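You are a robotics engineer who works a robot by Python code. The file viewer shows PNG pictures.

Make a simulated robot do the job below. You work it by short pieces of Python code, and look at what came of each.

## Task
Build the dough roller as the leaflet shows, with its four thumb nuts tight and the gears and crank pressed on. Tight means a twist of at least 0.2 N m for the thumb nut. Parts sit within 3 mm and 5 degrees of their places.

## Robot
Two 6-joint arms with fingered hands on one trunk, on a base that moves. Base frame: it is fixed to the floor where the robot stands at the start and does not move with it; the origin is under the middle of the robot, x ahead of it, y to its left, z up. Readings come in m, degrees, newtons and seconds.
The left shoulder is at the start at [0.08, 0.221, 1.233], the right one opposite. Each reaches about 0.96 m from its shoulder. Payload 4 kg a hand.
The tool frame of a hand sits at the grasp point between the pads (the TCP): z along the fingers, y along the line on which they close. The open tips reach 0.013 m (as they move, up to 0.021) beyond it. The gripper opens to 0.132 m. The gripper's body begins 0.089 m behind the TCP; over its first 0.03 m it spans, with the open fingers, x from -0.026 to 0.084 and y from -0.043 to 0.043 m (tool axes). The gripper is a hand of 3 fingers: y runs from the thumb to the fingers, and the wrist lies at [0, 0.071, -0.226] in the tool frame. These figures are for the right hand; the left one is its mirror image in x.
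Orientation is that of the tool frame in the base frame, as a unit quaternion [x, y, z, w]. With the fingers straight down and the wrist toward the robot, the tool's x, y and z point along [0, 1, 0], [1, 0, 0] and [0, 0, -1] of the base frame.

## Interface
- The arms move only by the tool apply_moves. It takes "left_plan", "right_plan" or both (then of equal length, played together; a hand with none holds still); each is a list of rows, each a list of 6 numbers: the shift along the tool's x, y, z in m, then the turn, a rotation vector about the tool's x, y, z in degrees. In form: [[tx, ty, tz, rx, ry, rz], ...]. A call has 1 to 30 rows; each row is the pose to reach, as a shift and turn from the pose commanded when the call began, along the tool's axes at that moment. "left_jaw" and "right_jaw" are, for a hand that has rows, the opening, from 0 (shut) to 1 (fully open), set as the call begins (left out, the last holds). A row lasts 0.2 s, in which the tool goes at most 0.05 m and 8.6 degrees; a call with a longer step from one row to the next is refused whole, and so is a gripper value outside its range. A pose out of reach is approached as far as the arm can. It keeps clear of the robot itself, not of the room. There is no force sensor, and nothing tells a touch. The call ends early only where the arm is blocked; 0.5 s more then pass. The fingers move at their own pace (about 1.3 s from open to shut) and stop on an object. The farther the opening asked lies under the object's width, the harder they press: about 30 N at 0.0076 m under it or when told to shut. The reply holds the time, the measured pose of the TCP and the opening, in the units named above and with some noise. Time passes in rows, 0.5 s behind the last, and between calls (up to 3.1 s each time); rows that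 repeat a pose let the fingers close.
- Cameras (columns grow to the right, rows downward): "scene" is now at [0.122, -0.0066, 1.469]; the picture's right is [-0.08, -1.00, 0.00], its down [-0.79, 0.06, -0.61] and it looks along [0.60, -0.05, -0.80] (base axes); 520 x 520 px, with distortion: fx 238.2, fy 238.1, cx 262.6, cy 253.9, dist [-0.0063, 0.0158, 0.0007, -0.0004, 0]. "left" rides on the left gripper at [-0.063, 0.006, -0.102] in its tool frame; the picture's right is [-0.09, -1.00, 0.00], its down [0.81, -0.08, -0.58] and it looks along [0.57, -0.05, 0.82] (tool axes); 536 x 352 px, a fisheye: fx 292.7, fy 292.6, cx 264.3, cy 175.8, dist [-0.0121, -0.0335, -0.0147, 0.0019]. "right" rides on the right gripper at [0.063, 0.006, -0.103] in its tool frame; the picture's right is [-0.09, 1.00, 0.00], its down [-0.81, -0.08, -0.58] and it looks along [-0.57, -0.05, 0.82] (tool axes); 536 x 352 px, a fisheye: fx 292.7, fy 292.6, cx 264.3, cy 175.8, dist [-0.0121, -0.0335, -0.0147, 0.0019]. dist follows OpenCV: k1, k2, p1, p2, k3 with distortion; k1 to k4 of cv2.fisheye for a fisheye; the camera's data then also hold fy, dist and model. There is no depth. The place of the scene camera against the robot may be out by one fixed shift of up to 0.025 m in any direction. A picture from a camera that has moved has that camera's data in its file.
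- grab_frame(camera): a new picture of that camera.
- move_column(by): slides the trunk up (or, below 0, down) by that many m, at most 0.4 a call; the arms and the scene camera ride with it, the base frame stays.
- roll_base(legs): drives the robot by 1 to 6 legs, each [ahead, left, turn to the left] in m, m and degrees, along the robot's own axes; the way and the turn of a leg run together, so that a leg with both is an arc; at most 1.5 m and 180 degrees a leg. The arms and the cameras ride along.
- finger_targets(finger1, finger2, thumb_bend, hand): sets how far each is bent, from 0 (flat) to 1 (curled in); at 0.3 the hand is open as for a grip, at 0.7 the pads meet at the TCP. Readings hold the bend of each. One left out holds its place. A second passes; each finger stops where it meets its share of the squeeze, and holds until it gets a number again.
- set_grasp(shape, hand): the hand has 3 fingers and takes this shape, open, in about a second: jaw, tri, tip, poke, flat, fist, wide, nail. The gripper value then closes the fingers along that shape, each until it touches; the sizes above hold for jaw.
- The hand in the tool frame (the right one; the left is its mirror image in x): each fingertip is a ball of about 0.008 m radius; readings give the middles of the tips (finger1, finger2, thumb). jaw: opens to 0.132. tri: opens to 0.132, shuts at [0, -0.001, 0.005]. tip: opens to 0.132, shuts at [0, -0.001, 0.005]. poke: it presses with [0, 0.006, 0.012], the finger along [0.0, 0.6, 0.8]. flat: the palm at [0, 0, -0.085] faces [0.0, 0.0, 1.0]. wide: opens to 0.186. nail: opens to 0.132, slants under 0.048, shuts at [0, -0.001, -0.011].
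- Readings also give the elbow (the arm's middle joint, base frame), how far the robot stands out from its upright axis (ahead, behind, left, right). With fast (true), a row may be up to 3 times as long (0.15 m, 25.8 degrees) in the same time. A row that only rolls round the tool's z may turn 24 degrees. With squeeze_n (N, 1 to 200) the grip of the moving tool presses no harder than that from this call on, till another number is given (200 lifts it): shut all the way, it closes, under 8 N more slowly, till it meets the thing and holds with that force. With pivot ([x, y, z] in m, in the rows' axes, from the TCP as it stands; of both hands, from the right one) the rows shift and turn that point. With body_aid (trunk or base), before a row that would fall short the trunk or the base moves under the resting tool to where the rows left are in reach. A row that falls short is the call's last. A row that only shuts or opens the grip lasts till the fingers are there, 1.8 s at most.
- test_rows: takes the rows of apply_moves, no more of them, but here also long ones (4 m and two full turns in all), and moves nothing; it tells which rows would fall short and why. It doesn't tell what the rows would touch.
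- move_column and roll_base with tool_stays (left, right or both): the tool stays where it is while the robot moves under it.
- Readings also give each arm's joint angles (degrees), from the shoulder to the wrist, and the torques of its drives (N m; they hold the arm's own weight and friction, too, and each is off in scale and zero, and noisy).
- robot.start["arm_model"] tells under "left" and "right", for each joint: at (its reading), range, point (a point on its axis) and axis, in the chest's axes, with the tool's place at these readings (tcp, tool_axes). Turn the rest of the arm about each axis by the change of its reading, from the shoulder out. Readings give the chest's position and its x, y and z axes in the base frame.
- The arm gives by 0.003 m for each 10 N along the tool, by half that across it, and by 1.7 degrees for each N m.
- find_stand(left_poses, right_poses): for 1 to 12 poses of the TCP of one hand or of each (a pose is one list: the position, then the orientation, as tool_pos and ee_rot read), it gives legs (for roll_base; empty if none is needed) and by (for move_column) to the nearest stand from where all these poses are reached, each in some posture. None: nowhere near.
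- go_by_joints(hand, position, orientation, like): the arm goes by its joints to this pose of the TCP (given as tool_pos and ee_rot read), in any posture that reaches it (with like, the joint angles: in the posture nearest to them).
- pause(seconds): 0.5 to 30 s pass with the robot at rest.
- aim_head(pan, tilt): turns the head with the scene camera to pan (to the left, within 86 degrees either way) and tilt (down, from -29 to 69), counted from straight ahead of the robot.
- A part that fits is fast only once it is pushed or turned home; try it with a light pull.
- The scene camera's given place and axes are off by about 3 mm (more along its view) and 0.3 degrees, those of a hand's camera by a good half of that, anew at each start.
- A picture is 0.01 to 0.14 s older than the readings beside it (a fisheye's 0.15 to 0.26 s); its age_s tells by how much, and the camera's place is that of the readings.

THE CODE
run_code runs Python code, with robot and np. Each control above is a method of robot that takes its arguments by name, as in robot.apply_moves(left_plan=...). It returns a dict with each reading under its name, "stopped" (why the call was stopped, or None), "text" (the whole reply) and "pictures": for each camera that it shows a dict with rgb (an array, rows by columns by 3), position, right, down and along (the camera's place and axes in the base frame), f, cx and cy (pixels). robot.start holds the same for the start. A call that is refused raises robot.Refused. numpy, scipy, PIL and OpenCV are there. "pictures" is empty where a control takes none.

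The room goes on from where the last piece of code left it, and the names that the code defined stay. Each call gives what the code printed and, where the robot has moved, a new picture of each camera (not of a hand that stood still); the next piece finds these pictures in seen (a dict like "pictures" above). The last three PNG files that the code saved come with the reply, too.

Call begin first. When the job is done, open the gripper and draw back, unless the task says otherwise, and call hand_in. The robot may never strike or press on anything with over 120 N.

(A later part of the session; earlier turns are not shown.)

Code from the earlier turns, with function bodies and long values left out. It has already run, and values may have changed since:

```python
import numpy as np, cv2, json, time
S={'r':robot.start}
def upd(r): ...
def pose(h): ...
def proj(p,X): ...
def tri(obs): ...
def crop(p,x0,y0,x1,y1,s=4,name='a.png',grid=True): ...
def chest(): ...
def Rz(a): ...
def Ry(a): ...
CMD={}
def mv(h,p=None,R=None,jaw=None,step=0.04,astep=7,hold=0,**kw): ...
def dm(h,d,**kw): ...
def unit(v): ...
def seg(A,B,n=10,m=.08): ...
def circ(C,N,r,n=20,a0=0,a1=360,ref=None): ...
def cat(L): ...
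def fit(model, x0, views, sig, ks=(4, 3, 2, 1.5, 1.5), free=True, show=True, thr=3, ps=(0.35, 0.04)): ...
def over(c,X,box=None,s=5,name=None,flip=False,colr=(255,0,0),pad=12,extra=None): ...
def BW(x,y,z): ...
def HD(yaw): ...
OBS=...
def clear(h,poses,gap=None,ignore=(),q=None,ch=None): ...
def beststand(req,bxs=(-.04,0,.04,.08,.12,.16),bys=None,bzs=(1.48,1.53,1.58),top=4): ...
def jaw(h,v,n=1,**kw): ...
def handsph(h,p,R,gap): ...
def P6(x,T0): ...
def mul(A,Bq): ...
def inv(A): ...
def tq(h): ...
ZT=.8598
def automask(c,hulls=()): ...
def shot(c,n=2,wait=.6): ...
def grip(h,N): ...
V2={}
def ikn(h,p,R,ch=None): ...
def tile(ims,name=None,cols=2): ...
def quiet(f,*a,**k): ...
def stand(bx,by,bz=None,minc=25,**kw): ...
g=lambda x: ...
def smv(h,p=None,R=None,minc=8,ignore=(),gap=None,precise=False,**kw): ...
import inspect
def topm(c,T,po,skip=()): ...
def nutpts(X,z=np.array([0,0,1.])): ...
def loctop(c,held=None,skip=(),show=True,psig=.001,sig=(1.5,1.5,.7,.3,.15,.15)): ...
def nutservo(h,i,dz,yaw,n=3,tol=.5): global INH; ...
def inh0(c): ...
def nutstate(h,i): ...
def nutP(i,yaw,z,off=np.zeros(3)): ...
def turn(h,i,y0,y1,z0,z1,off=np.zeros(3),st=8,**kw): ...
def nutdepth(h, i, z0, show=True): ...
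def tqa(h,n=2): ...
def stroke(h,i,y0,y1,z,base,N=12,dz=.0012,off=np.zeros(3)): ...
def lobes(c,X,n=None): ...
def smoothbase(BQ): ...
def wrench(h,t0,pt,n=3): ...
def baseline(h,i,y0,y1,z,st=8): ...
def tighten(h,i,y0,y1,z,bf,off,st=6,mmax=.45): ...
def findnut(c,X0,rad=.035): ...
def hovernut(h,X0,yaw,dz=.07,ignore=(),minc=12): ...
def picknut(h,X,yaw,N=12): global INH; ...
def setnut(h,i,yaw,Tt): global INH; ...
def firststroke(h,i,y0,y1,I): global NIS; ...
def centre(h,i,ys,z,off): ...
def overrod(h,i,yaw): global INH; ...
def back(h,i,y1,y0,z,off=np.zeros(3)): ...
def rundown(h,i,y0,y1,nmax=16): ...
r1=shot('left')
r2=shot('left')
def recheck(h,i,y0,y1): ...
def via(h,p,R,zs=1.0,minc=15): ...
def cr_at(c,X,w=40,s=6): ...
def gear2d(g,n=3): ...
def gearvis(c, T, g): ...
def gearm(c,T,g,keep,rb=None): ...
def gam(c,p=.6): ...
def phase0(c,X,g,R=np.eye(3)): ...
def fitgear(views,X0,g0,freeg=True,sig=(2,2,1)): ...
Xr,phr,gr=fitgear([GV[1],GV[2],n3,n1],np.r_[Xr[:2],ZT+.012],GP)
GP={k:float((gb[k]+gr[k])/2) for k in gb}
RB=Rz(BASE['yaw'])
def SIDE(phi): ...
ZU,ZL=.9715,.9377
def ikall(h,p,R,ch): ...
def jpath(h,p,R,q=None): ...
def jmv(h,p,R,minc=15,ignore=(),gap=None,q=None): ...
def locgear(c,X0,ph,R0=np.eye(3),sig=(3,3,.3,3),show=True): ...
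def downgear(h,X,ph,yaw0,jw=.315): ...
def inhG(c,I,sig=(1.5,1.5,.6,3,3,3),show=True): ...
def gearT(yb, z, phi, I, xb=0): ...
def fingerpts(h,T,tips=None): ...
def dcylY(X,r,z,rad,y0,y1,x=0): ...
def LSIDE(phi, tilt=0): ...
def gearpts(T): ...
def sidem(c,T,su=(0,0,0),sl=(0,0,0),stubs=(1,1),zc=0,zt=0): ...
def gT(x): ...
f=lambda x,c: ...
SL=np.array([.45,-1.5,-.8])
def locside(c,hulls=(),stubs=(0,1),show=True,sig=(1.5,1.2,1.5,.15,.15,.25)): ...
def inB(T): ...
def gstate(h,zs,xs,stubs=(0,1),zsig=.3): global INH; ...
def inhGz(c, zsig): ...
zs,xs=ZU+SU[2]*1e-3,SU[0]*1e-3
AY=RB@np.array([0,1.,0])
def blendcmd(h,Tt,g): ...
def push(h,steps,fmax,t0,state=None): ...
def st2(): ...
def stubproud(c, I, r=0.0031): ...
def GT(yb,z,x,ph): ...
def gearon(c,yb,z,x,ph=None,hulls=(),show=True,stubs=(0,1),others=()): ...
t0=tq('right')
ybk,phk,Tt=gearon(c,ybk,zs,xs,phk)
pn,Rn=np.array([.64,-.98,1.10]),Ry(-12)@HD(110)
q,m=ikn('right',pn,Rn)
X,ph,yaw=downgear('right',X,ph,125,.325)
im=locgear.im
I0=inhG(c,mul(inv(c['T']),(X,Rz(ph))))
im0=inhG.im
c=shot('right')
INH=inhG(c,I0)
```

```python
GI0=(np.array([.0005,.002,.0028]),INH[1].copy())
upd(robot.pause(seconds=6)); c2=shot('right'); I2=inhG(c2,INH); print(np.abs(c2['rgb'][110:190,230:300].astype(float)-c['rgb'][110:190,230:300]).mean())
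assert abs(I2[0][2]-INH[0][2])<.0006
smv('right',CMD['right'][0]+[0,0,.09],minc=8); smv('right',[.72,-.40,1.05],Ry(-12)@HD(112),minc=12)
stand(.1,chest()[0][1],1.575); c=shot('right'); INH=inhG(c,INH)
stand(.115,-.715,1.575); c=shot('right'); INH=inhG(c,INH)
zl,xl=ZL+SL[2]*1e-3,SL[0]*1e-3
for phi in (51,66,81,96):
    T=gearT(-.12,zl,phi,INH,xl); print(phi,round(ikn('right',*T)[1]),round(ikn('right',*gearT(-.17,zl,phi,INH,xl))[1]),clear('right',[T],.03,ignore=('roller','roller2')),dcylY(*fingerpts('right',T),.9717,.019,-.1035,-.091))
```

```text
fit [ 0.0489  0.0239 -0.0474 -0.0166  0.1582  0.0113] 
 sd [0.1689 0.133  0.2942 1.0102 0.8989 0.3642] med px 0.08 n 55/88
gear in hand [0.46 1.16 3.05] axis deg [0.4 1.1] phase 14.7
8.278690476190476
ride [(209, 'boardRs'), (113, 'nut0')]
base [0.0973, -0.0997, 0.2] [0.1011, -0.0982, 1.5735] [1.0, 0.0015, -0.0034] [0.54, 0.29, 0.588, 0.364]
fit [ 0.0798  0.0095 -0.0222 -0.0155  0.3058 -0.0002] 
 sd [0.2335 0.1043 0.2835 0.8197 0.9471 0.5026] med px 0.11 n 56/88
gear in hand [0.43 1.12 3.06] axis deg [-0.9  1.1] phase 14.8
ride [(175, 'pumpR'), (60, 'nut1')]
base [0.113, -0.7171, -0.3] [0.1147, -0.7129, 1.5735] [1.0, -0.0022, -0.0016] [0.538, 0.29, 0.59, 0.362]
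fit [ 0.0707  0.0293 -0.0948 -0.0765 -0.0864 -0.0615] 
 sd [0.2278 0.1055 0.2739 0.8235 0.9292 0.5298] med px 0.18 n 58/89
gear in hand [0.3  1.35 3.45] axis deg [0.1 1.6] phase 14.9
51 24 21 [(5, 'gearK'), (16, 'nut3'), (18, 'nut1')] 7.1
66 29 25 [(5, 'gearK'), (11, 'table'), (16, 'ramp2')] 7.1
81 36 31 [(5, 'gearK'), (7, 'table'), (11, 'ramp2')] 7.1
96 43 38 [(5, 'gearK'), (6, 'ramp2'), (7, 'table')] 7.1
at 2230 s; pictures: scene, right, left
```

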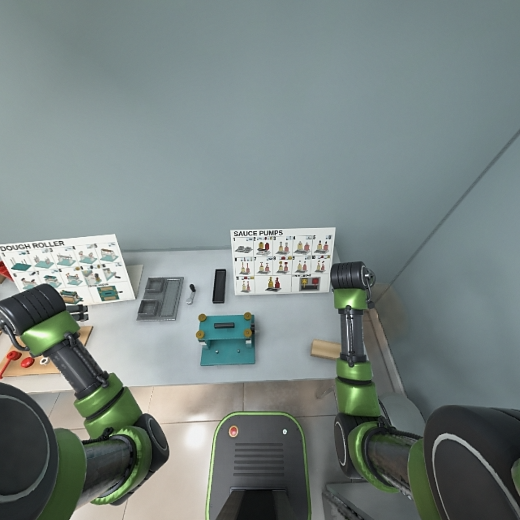

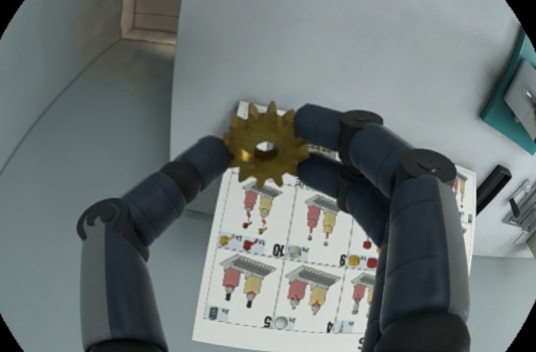

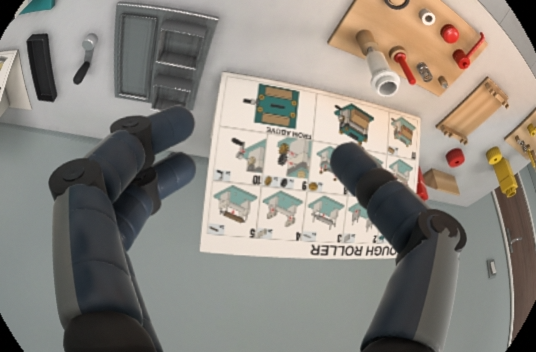

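```python
GI0=(np.array([.0005,.0013,.0031]),INH[1].copy())
T=gearT(-.19,ZL+.04,55,INH); q,m=ikn('right',*T); jmv('right',*T,minc=15,q=q)
smv('right',*gearT(-.16,zl,51,INH,xl),minc=8)
SIDEX=[gearpts(GT(ybk,.9717,0,0))]
c,Tt=gstate('right',zl,xl,stubs=(0,0)); blendcmd('right',Tt,.7)
mv('right',*gearT(-.140,zl,51,INH,xl),step=.01); c,Tt=gstate('right',zl,xl,stubs=(0,0)); im=locside.im
def gphase(G): a=GT(0,0,0,0)[1].T@G[1][:,0]; return np.degrees(np.arctan2(a[1],a[0]))%30
print('brass phase',gphase(mul(Tt,INH)),'wanted',(15-phk)%30)
tile([im,inhG.im])
```

```text
Traceback (most recent call last):
  File "code213", line 3, in <module>
    smv('right',*gearT(-.16,zl,51,INH,xl),minc=8)
    ~~~^^^^^^^^^^^^^^^^^^^^^^^^^^^^^^^^^^^^^^^^^^
  File "code118", line 6, in smv
    if c[0][0]<minc: raise Exception('too close %s'%c)
                     ^^^^^^^^^^^^^^^^^^^^^^^^^^^^^^^^^
Exception: too close [(-4, 'ramp2'), (20, 'table'), (28, 'roller')]
at 2234 s; pictures: scene, right
```

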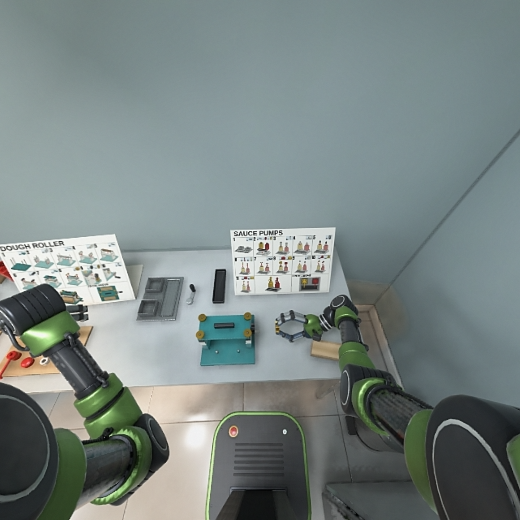

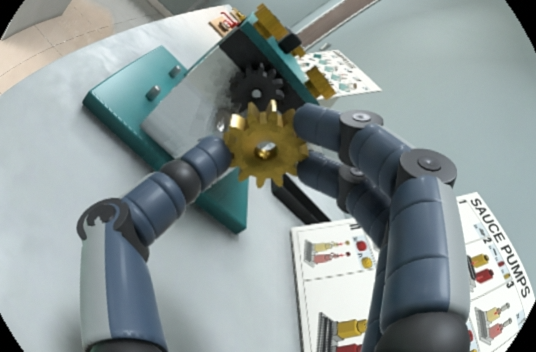

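```python
RD_=dict(L=.132,W=.044,H=.0675,h=.033,f=.008)
def rampv(d=RD_):
    # ramp frame: origin at the middle of the underside, +x toward the tall side
    a=d['W']/2; return [(a,0),(a,d['H']),(a-d['f'],d['H']),(-a,d['h']),(-a,0)]
def rampm(c,T,d=RD_,allv=False):
    O,R=T; V_=rampv(d); b=d['L']/2; cam=R.T@(c['position']-O); L=[]
    Pt=lambda i,s: O+R@np.array([V_[i%5][0],s*b,V_[i%5][1]])
    vis=[]
    for i in range(5):
        A,B=np.array(V_[i]),np.array(V_[(i+1)%5]); n=np.array([B[1]-A[1],-(B[0]-A[0])]); vis.append(n@(cam[[0,2]]-A)>0)
    for i in range(5):
        if vis[i] or vis[i-1]: L.append(seg(Pt(i,1),Pt(i,-1),22,.05))
        for s in (1,-1):
            if vis[i] or s*cam[1]>b: L.append(seg(Pt(i,s),Pt(i+1,s),3 if i==1 else 8,.15))
    return cat(L)
def rampT(x,y,yaw,z=ZT): return (np.array([x,y,z]),Rz(yaw))
vs=[V2['rampR1'],V2['rampR2']]
tile([over(v,rampm(v,rampT(.49,-.99,2))[0],None,4,pad=40) for v in vs])
```

```text
at 2234 s; pictures: v111.png
```

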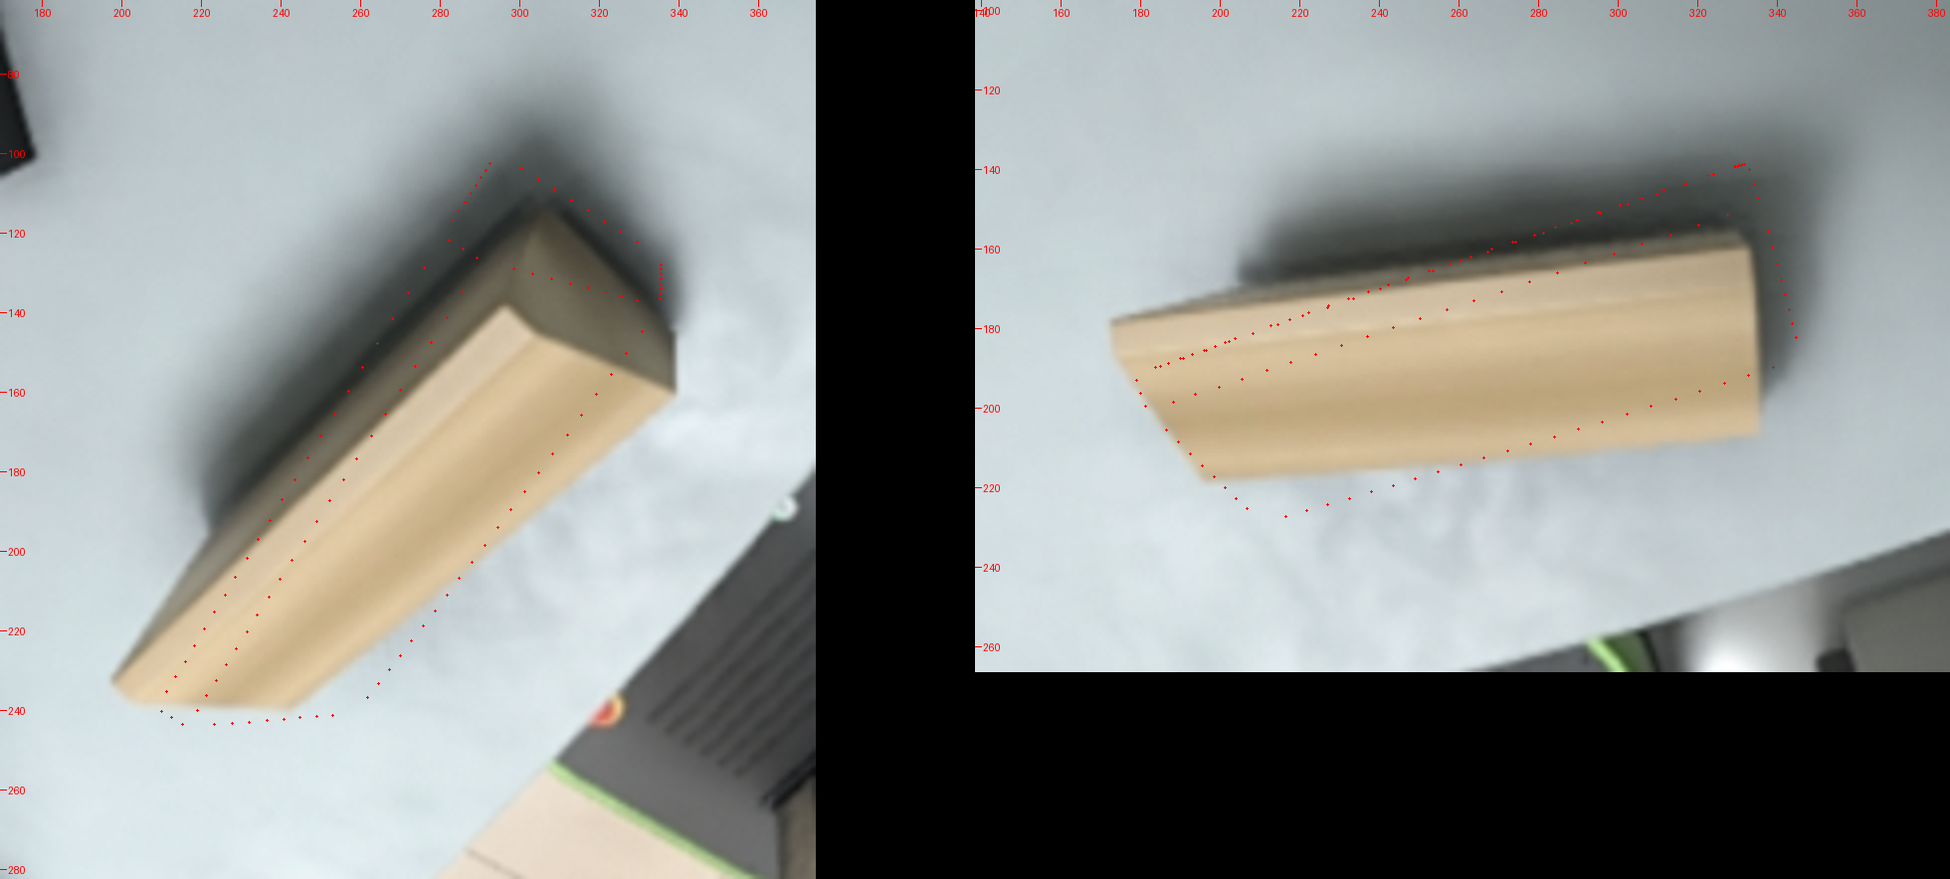

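```python
A,e1=tri([(vs[0],296,138.5),(vs[1],333,159.5)]); B,e2=tri([(vs[0],197,232),(vs[1],172.5,177.5)]); print(A,e1,B,e2)
u=unit(np.r_[(B-A)[:2],0]); u=u if u[1]>0 else -u; yw=np.degrees(np.arctan2(-u[0],u[1])); C=(A+B)/2-Rz(yw)[:,0]*.022
def fitramp(views,T0,freed=False,sig=(2,2,.5,.1,.1,1),ks=(5,4,3,2,1.5),show=True):
    ks_=list(RD_); D=lambda x:{k:RD_[k]+x[6+i]*1e-3 for i,k in enumerate(ks_)}
    n0={id(c['rgb']):c for c in views}
    f=lambda x,c: rampm2(c,P6(x,T0),D(x),T0,n0[id(c['rgb'])])
    x=fit(f,[0]*11,views,tuple(sig)+((1,)*5 if freed else (.001,)*5),ks=ks,free=len(views)>1,show=show)
    fitramp.ims=[over(v,f(x,v)[0],None,4,pad=20) for v in fit.views]; return P6(x,T0),D(x)
def rampm2(c,T,d,T0,c0):
    # visibility is decided once, at the starting pose
    X,Tn=rampm(c0,T0,RD_); O,R=T; V_=rampv(d); V0=rampv(RD_); b=d['L']/2; cam=T0[1].T@(c0['position']-T0[0]); L=[]
    Pt=lambda i,s: O+R@np.array([V_[i%5][0],s*b,V_[i%5][1]]); vis=[]
    for i in range(5):
        A,B=np.array(V0[i]),np.array(V0[(i+1)%5]); n=unit(np.array([B[1]-A[1],-(B[0]-A[0])])); vis.append(n@(cam[[0,2]]-A)>0.004)
    for i in range(5):
        if vis[i] or vis[i-1]: L.append(seg(Pt(i,1),Pt(i,-1),22,.05))
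        for s in (1,-1):
            if vis[i] or s*cam[1]>RD_['L']/2+.004: L.append(seg(Pt(i,s),Pt(i+1,s),3 if i==1 else 8,.15))
    return cat(L)
for v in vs: v['mask']=np.ones((352,536),np.uint8)
TR2,d2=fitramp(vs,rampT(C[0],C[1],yw),True); print(TR2[0],np.degrees(np.arctan2(TR2[1][1,0],TR2[1][0,0])),d2); ims=fitramp.ims
for v in (r1,r2): automask(v)
TR1,d1=fitramp([r1,r2],rampT(.817,.5205,180.8),True); print(TR1[0],np.degrees(np.arctan2(TR1[1][1,0],TR1[1][0,0])),d1); tile(ims+fitramp.ims)
yw2=np.degrees(np.arctan2(TR2[1][1,0],TR2[1][0,0]))
OBS['ramp2']=(tuple((TR2[0]+TR2[1][:,0]*.012)[:2]),yw2,(.010,.066),.928); OBS['ramp2b']=(tuple(TR2[0][:2]),yw2,(.022,.066),.908)
for yb in (-.12,-.14,-.16,-.18): print(yb,[(phi,clear('right',[gearT(yb,zl,phi,INH,xl)],.03,ignore=('roller','roller2','gearK'))[0]) for phi in (51,81)])
```

```text
[ 0.4993 -1.051   0.928 ] [array([-0.2, -0.1]), array([0.1, 0.2])] [ 0.5229 -0.92    0.9243] [array([-0., -0.]), array([0., 0.])]
fit [-0.2811 -0.8372 -0.0811 -0.0195 -0.1548  0.2137 -0.2317 -0.2219  0.2644  0.1939 -0.419 ] 
 sd [0.3007 0.3975 0.4668 0.091  0.0785 0.0758 0.4307 0.2183 0.5631 0.6516 0.1528] med px 0.16 n 257/268
[ 0.4892 -0.9825  0.8597] -10.018076199230531 {'L': np.float64(0.13176828313774203), 'W': np.float64(0.04377814386598381), 'H': np.float64(0.06776435647751755), 'h': np.float64(0.03319390812713865), 'f': np.float64(0.00758102656494297)}
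fit [-0.0685  0.4233 -0.2128 -0.0146 -0.011   0.0202 -0.1826 -0.3307 -0.002   0.8743 -0.1641] 
 sd [0.3293 0.3907 0.4108 0.0892 0.0926 0.0957 0.3652 0.2116 0.3311 0.4148 0.1451] med px 0.13 n 227/238
[0.8169 0.5209 0.8596] -179.17983220271987 {'L': np.float64(0.1318174443887793), 'W': np.float64(0.04366931297417009), 'H': np.float64(0.06749803958181397), 'h': np.float64(0.033874279025429534), 'f': np.float64(0.0078358757374007)}
-0.12 [(51, (15, 'ramp2')), (81, (7, 'table'))]
-0.14 [(51, (2, 'ramp2')), (81, (1, 'ramp2'))]
-0.16 [(51, (-7, 'ramp2')), (81, (-9, 'ramp2'))]
-0.18 [(51, (-8, 'ramp2')), (81, (-9, 'ramp2'))]
at 2234 s; pictures: v112.png
```

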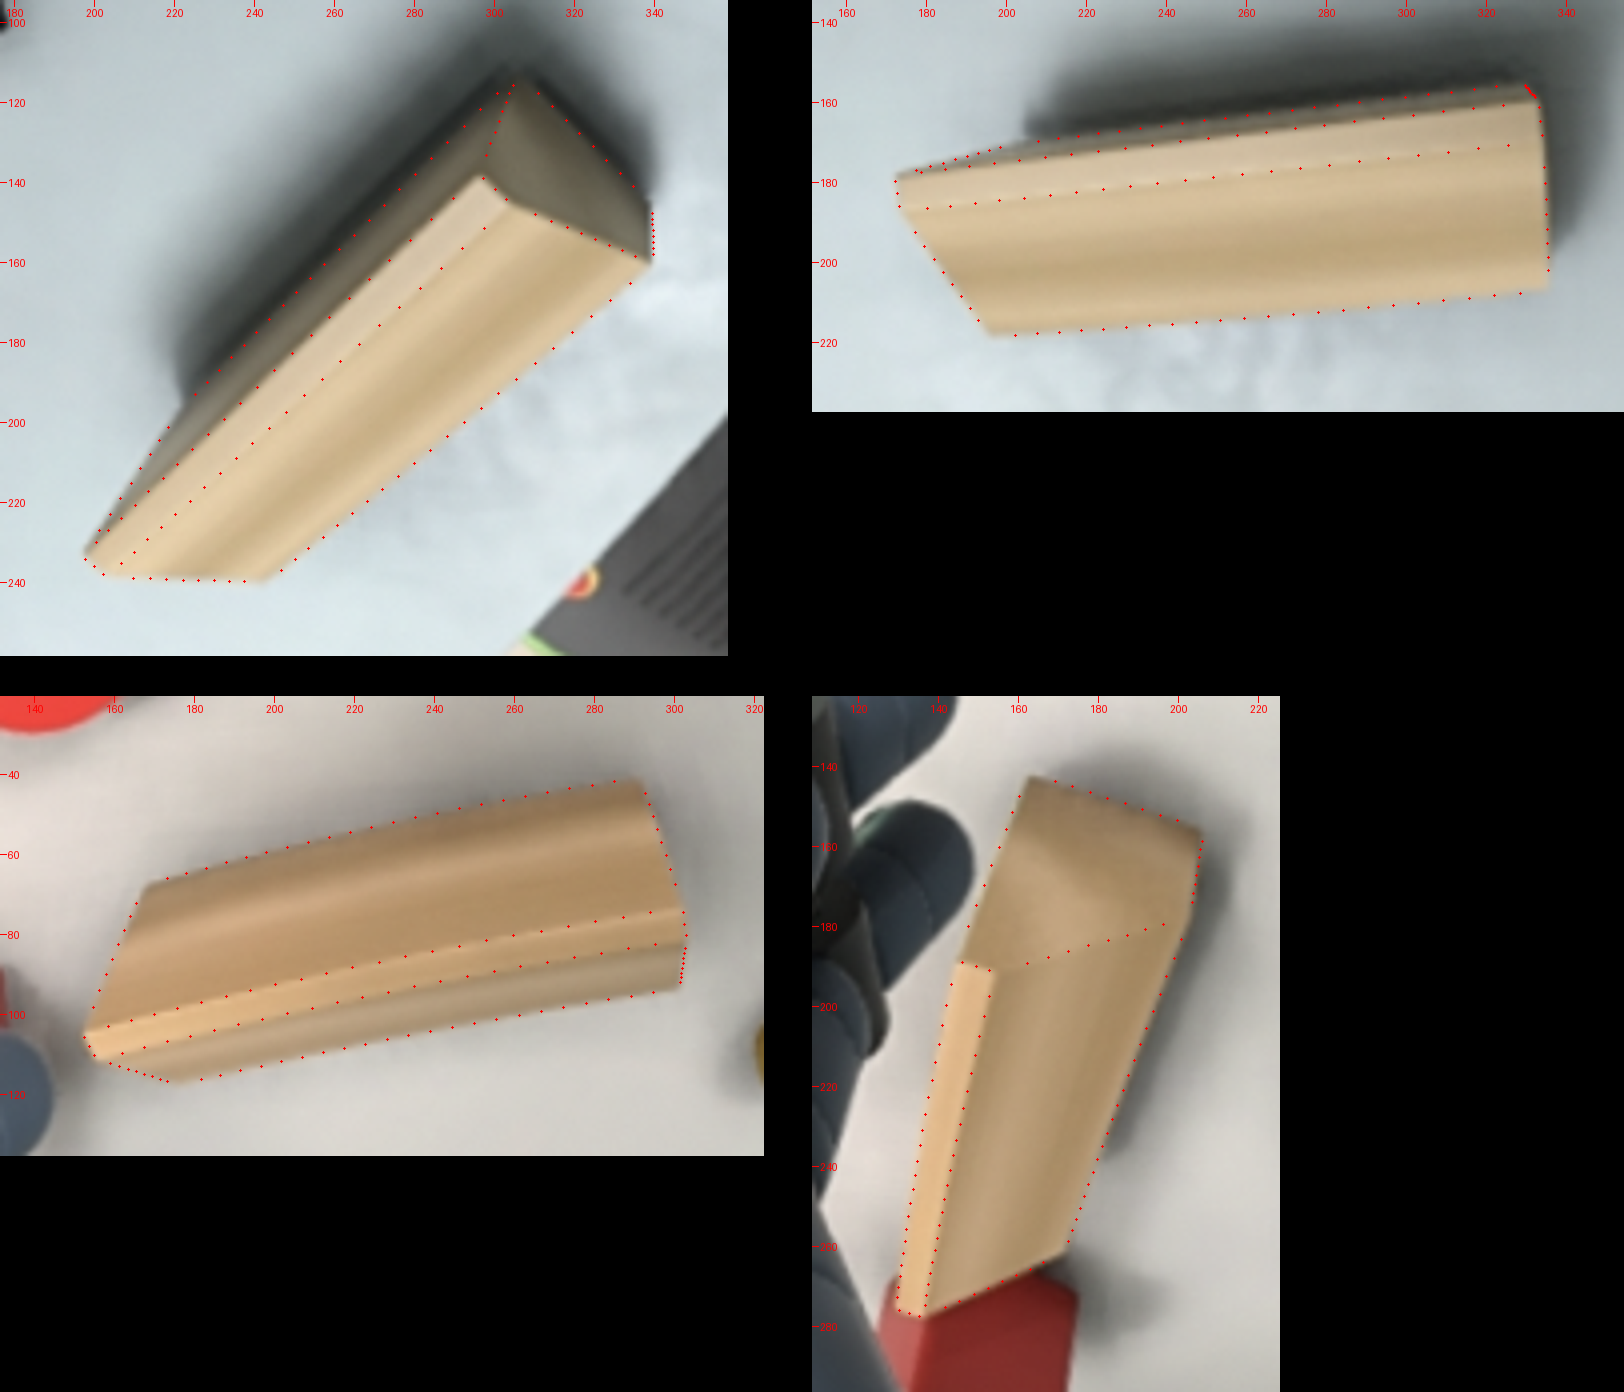

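```python
RD_=dict(L=.1318,W=.0437,H=.0677,h=.0337,f=.0078)
s=shot('scene'); T=pose('right'); X,r=handsph('right',*T,.03)
pts=np.vstack([circ(x,x-s['position'],rr,24)[0] for x,rr in zip(X[21:26],r[21:26])])
u,v=proj(s,X[23:24])[0]; box=(int(u-45),int(v-40),int(u+45),int(v+40))
tile([over(s,pts,box,10,extra=rampm(s,TR2)[0]),crop(s,*box,10,None)]); print(inhGz(shot('right'),2.))
```

```text
gear in hand [0.93 1.27 3.05] axis deg [0.6 0.9] phase 14.8
(array([0.0009, 0.0013, 0.003 ]), array([[-0.7096, -0.7046,  0.0106],
       [-0.7044,  0.7096,  0.0159],
       [-0.0187,  0.0038, -0.9998]]))
at 2235 s; pictures: scene, v113.png
```

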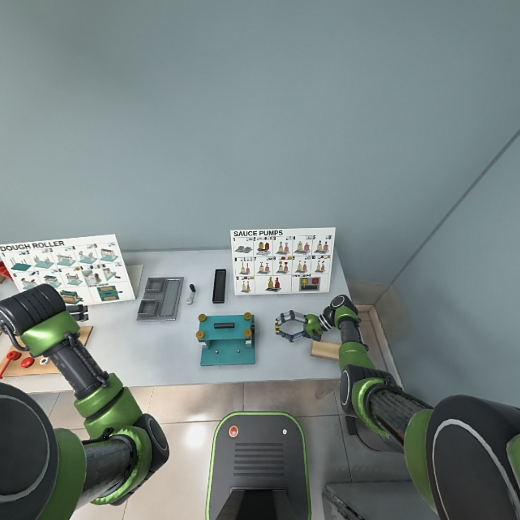

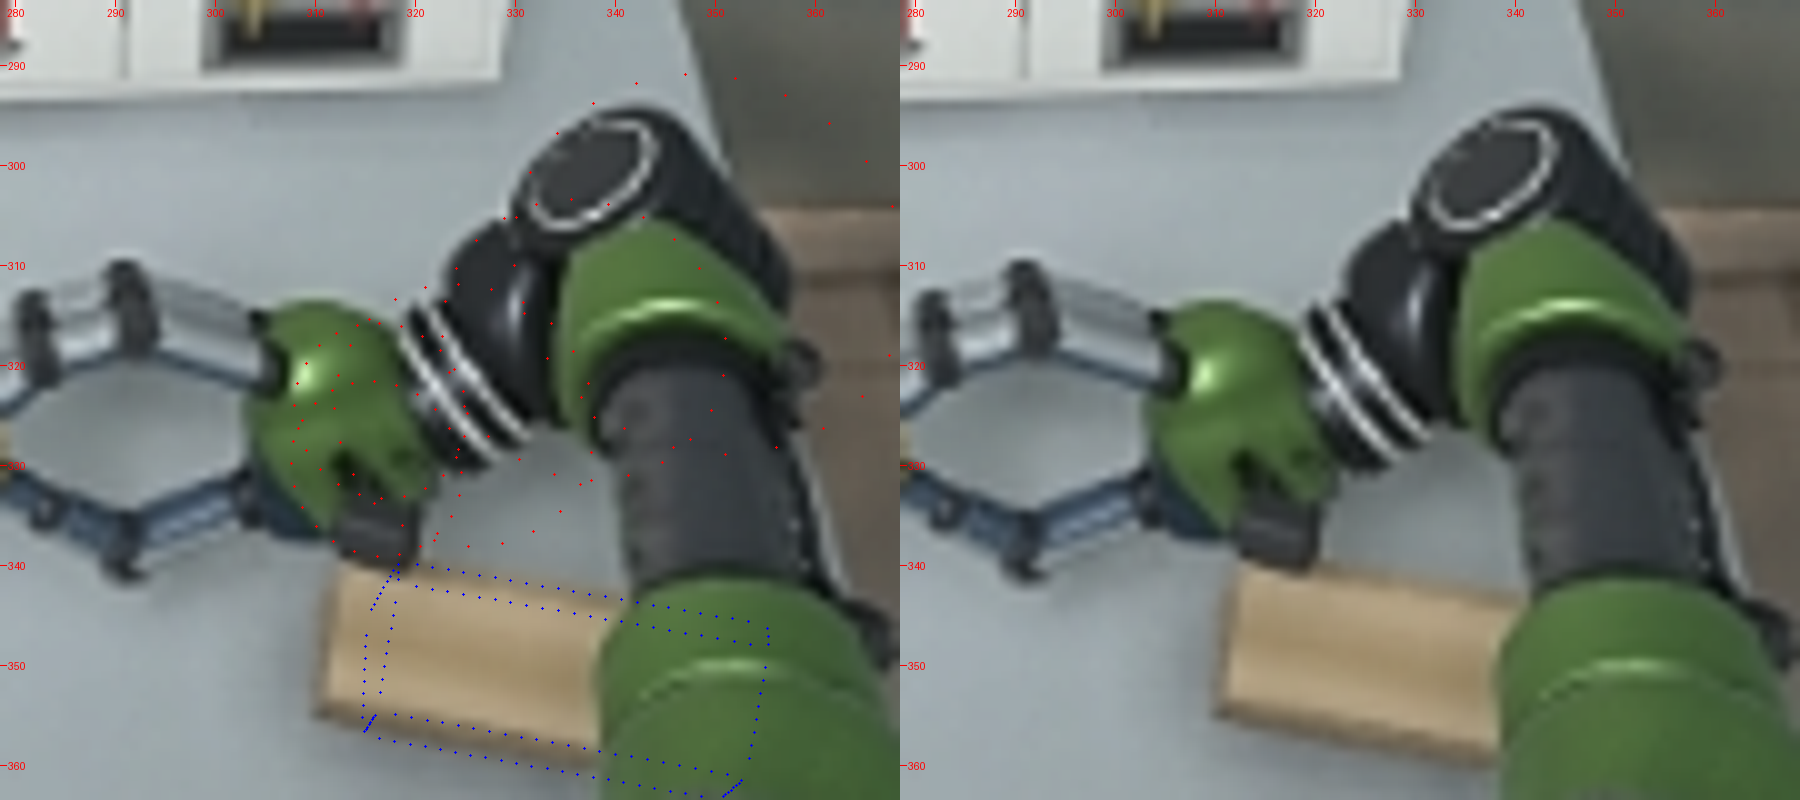

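```python
exec(inspect.getsource(handsph).replace("[0,.01,-.145,.045],[0,.04,-.185,.048]","[0,.008,-.15,.035],[0,.04,-.185,.04]"))
smv('right',*gearT(-.150,zl+.02,51,INH,xl),minc=6)
smv('right',*gearT(-.146,zl,51,INH,xl),minc=6)
SIDEX=[gearpts(GT(ybk,.9717,0,0))]
c,Tt=gstate('right',zl,xl,stubs=(0,0)); blendcmd('right',Tt,.7)
mv('right',*gearT(-.139,zl,51,INH,xl),step=.01); c,Tt=gstate('right',zl,xl,stubs=(0,0)); im=locside.im
def gphase(G): a=GT(0,0,0,0)[1].T@G[1][:,0]; return np.degrees(np.arctan2(a[1],a[0]))%30
print('brass phase',gphase(mul(Tt,INH)),'wanted',(15-phk)%30)
tile([im,inhG.im])
```

```text
Traceback (most recent call last):
  File "code217", line 3, in <module>
    smv('right',*gearT(-.146,zl,51,INH,xl),minc=6)
    ~~~^^^^^^^^^^^^^^^^^^^^^^^^^^^^^^^^^^^^^^^^^^^
  File "code118", line 6, in smv
    if c[0][0]<minc: raise Exception('too close %s'%c)
                     ^^^^^^^^^^^^^^^^^^^^^^^^^^^^^^^^^
Exception: too close [(5, 'ramp2'), (14, 'ramp2b'), (14, 'roller')]
at 2236 s; pictures: scene, right
```

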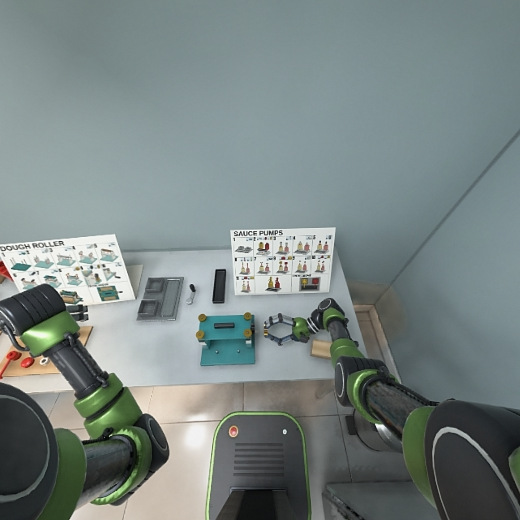

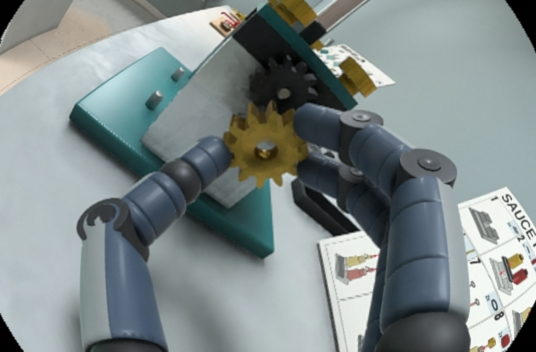

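```python
SIDEX=[gearpts(GT(ybk,.9717,0,0))]
c,Tt=gstate('right',zl+.02,xl,stubs=(0,0)); blendcmd('right',Tt,.6)
T=gearT(-.140,zl,51,INH,xl); print(clear('right',[T])); mv('right',*gearT(-.141,zl+.012,51,INH,xl),step=.01); mv('right',*T,step=.006)
c,Tt=gstate('right',zl,xl,stubs=(0,0)); im=locside.im
def gphase(G): a=GT(0,0,0,0)[1].T@G[1][:,0]; return np.degrees(np.arctan2(a[1],a[0]))%30
print('brass phase',gphase(mul(Tt,INH)),'wanted',(15-phk)%30)
tile([im,inhG.im])
```

```text
gear in hand [0.77 1.34 3.16] axis deg [-0.   1.7] phase 14.9
inner face x -0.85 y -139.21 dz -0.65 tilt [ 0.4 -0.1] corr [ 0.73 -0.72 -0.33] px 0.19
[(7, 'roller'), (8, 'ramp2'), (16, 'ramp2b')]
gear in hand [0.72 1.13 3.15] axis deg [0.8 1.4] phase 15.0
inner face x 0.71 y -127.99 dz 0.07 tilt [-0.6  0.2] corr [ 0.72 -1.14 -0.24] px 0.13
brass phase 5.833061529916961 wanted 6.015944777740959
at 2239 s; pictures: scene, right, v114.png
```

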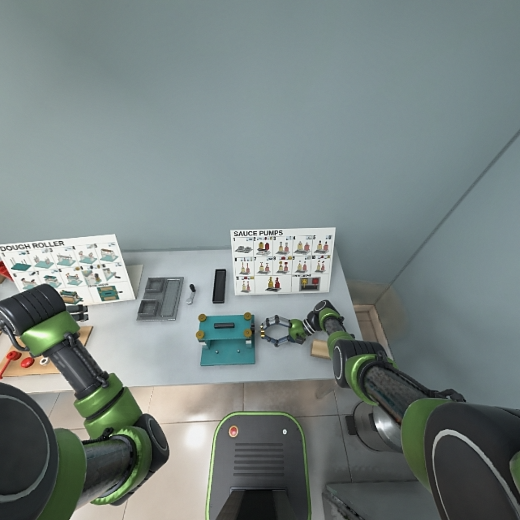

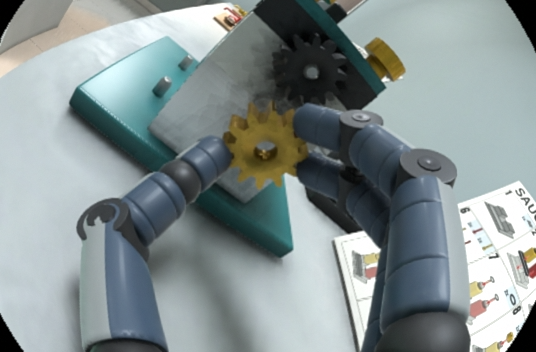

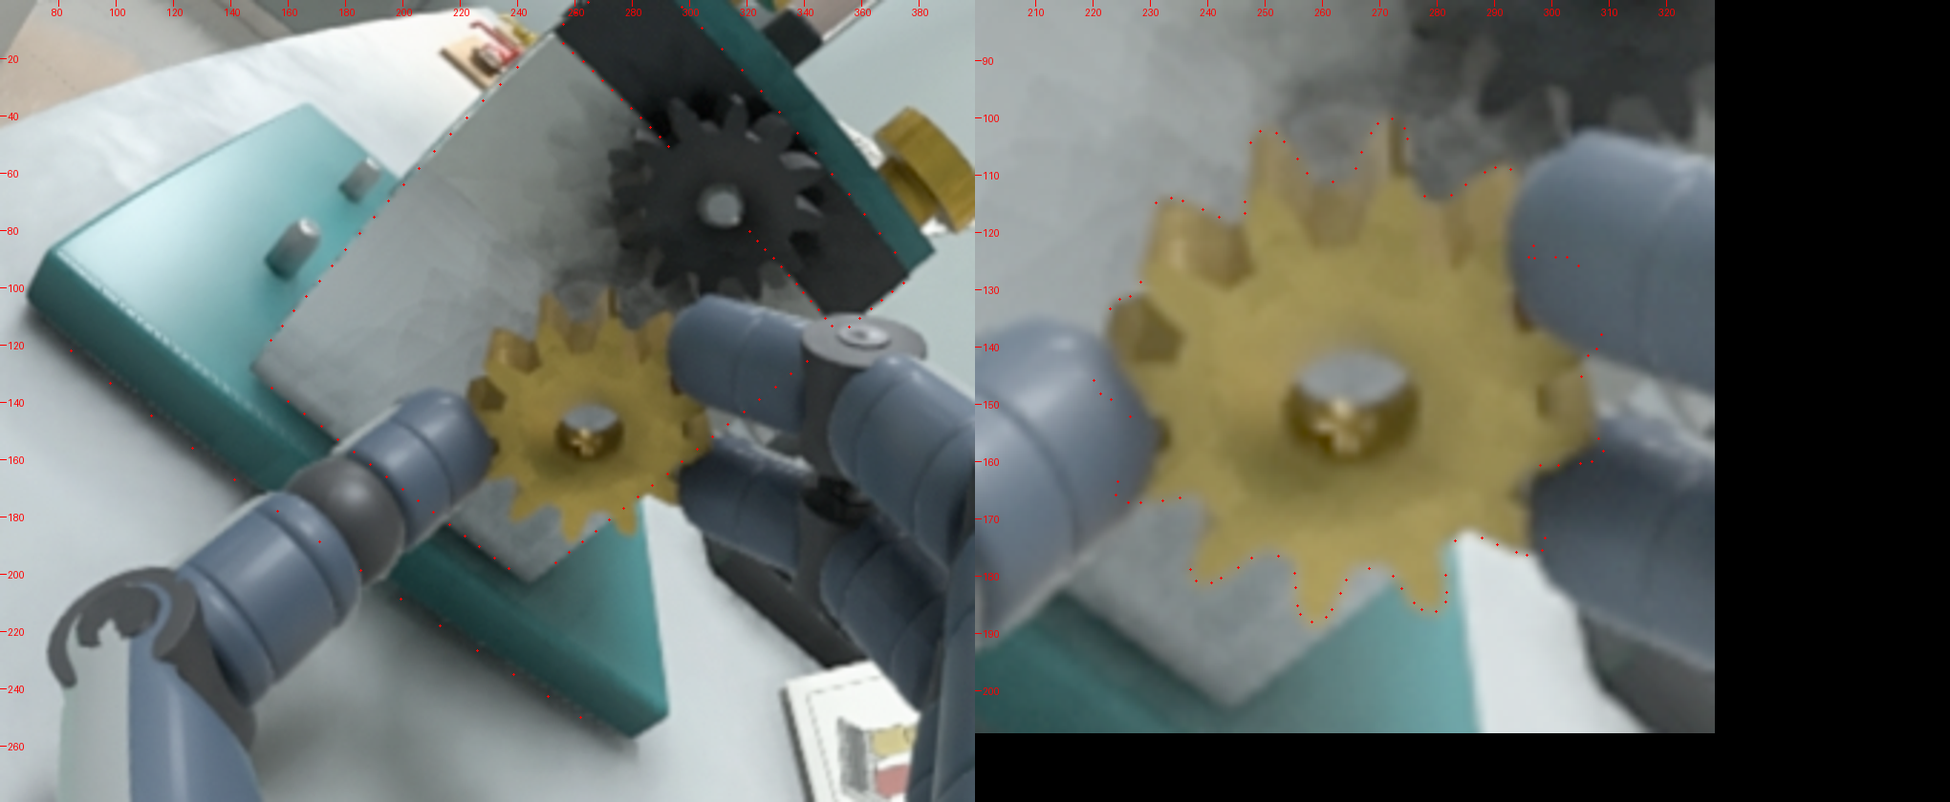

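```python
blendcmd('right',Tt,.5)
mv('right',*gearT(-.137,zl,51,INH,xl),step=.004); t0=tq('right')
def st3():
    global c,Tt
    c,Tt=quiet(gstate,'right',zl,xl,stubs=(0,0)); print('    phase %.1f'%gphase(mul(Tt,INH)),'gap',S['r']['right_finger_gap'])
ok=push('right',[.0015]*4,3.5,t0,st3)
if ok: ok=push('right',[.003]*5,4.5,t0,st3)
tile([locside.im,inhG.im])
```

```text
y -138.6 F(base) [ 0.1 -1.3  0.9] M [-0.01  0.    0.06] err [0.3 0.4 1.9]
gear in hand [1.61 1.65 3.14] axis deg [0.7 1.7] phase 13.5
inner face x 0.35 y -123.79 dz 1.51 tilt [ 0.3 -0.3] corr [ 1.01  0.04 -1.28] px 0.22
    phase 7.2 gap 0.0256
y -137.1 F(base) [ 0.7 -2.3  0.7] M [ 0.01 -0.06  0.08] err [ 0.3 -0.7  1.8]
gear in hand [1.76 1.94 3.12] axis deg [0.9 2.7] phase 14.0
inner face x 0.24 y -122.64 dz 1.72 tilt [0.8 0.7] corr [ 0.31 -0.39 -1.07] px 0.24
    phase 6.7 gap 0.0256
y -135.6 F(base) [ 1.2 -3.3  0.1] M [ 0.04 -0.06  0.04] err [ 0.1 -1.8  1.9]
gear in hand [1.8  2.03 3.14] axis deg [-0.   1.7] phase 13.4
inner face x -0.08 y -122.11 dz 2.24 tilt [ 0.8 -0.6] corr [ 0.32 -0.25 -0.36] px 0.16
    phase 7.4 gap 0.0254
y -134.1 F(base) [ 0.1 -5.3  2.6] M [-0.01  0.04  0.01] err [ 0.6 -2.1  1.5]
gear in hand [1.71 2.08 3.15] axis deg [-1.3  2.2] phase 14.0
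inner face x -0.11 y -121.78 dz 2.10 tilt [ 2.1 -1. ] corr [ 0.45 -0.68 -0.68] px 0.24
    phase 6.8 gap 0.0255
contact
at 2245 s; pictures: scene, right, v115.png
```

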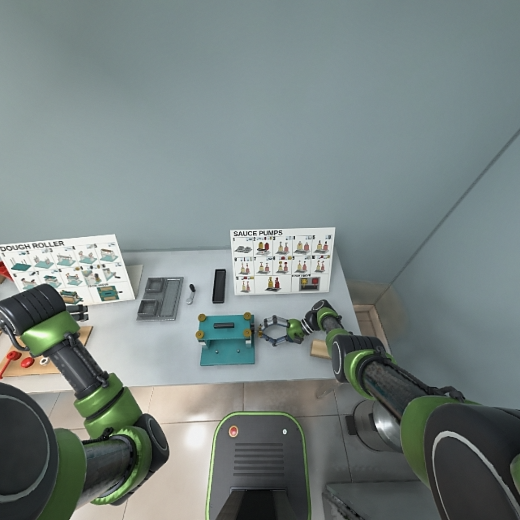

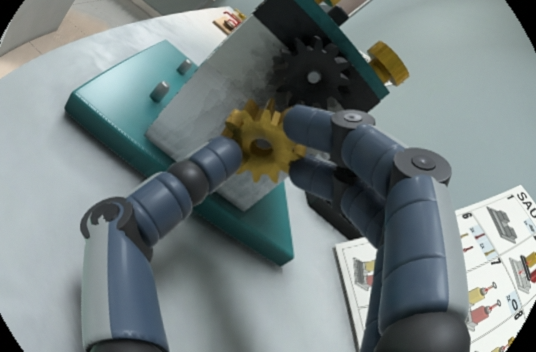

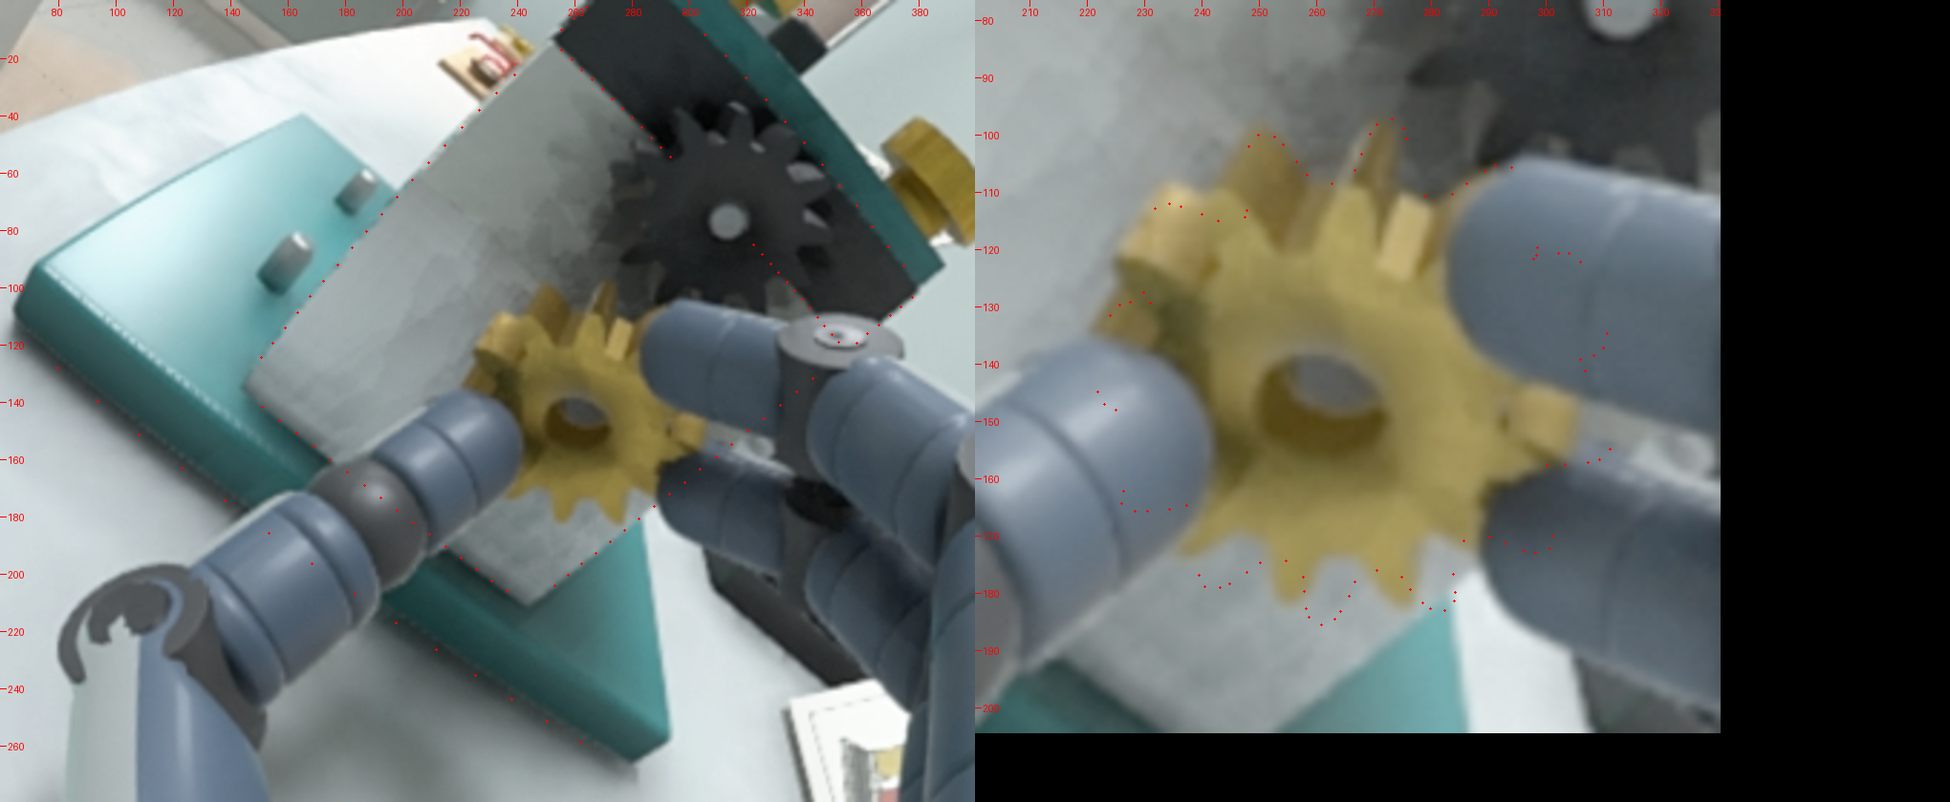

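```python
c=shot('right'); print(S['r']['right_fingertips'])
def tipmask(c):
    automask(c); return c
def multifit(c,I0,starts,sig=(2,2,3,6,6,5)):
    automask(c); res=[]
    for s in starts:
        I=P6(s,I0)
        for ks in ((5,4,3),(2,1.5)):
            g=lambda x: mul(c['T'],P6(x,I)); K=gearvis(c,g(np.zeros(6)),GP); f=lambda x,c: cat([gearm(c,g(x),GP,K),circ(g(x)[0],g(x)[1][:,2],.0051,16)])
            x=fit(f,[0]*6,[c],sig,ks=ks,free=False,show=False); im=over(gam(c),f(x,c)[0],None,6,pad=20); I=P6(x,I)
        res.append((fit.med,I,im))
    res.sort(key=lambda r:r[0]); return res
res=multifit(c,INH,[[0,-1,3,ax,ay,0] for ax in (-12,-6,6,12) for ay in (-6,0,6)])
Tt=locside(c,[gearpts(mul(c['T'],res[0][1]))],(0,0),show=False)
for m,I,im in res[:4]:
    G=mul(Tt,I); a=RB.T@G[1][:,2]; pin=inB((G[0]-G[1][:,2]*.0118,None))
    print('%.2f'%m,np.round(I[0]*1e3,1),np.round(np.degrees(I[1][:2,2]),1),'| inner face',np.round([(pin[0]-xl)*1e3,pin[1]*1e3,(pin[2]-zl)*1e3],1),'tilt',np.round(np.degrees(a[[0,2]]),1),'ph %.1f'%gphase(G))
tile([r[2] for r in res[:2]])
```

```text
[[0.0121, 0.0168, 0.0036], [-0.0115, 0.0181, 0.0039], [-0.0003, -0.0183, 0.0025]]
0.16 [ 0.8 -1.   6.2] [ -2.5 -10.1] | inner face [   0.  -118.9    1.4] tilt [ -4.6 -11.3] ph 7.3
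0.16 [ 0.8 -1.   6.2] [ -2.6 -10.2] | inner face [   0.  -118.9    1.4] tilt [ -4.7 -11.4] ph 7.4
0.17 [ 0.7 -1.   6.3] [ -2.4 -10.2] | inner face [   0.1 -118.8    1.3] tilt [ -4.8 -11.3] ph 7.4
0.17 [ 0.8 -1.   6.2] [-2.6 -9.9] | inner face [   0.  -118.9    1.3] tilt [ -4.5 -11.2] ph 7.3
at 2245 s; pictures: scene, v116.png
```

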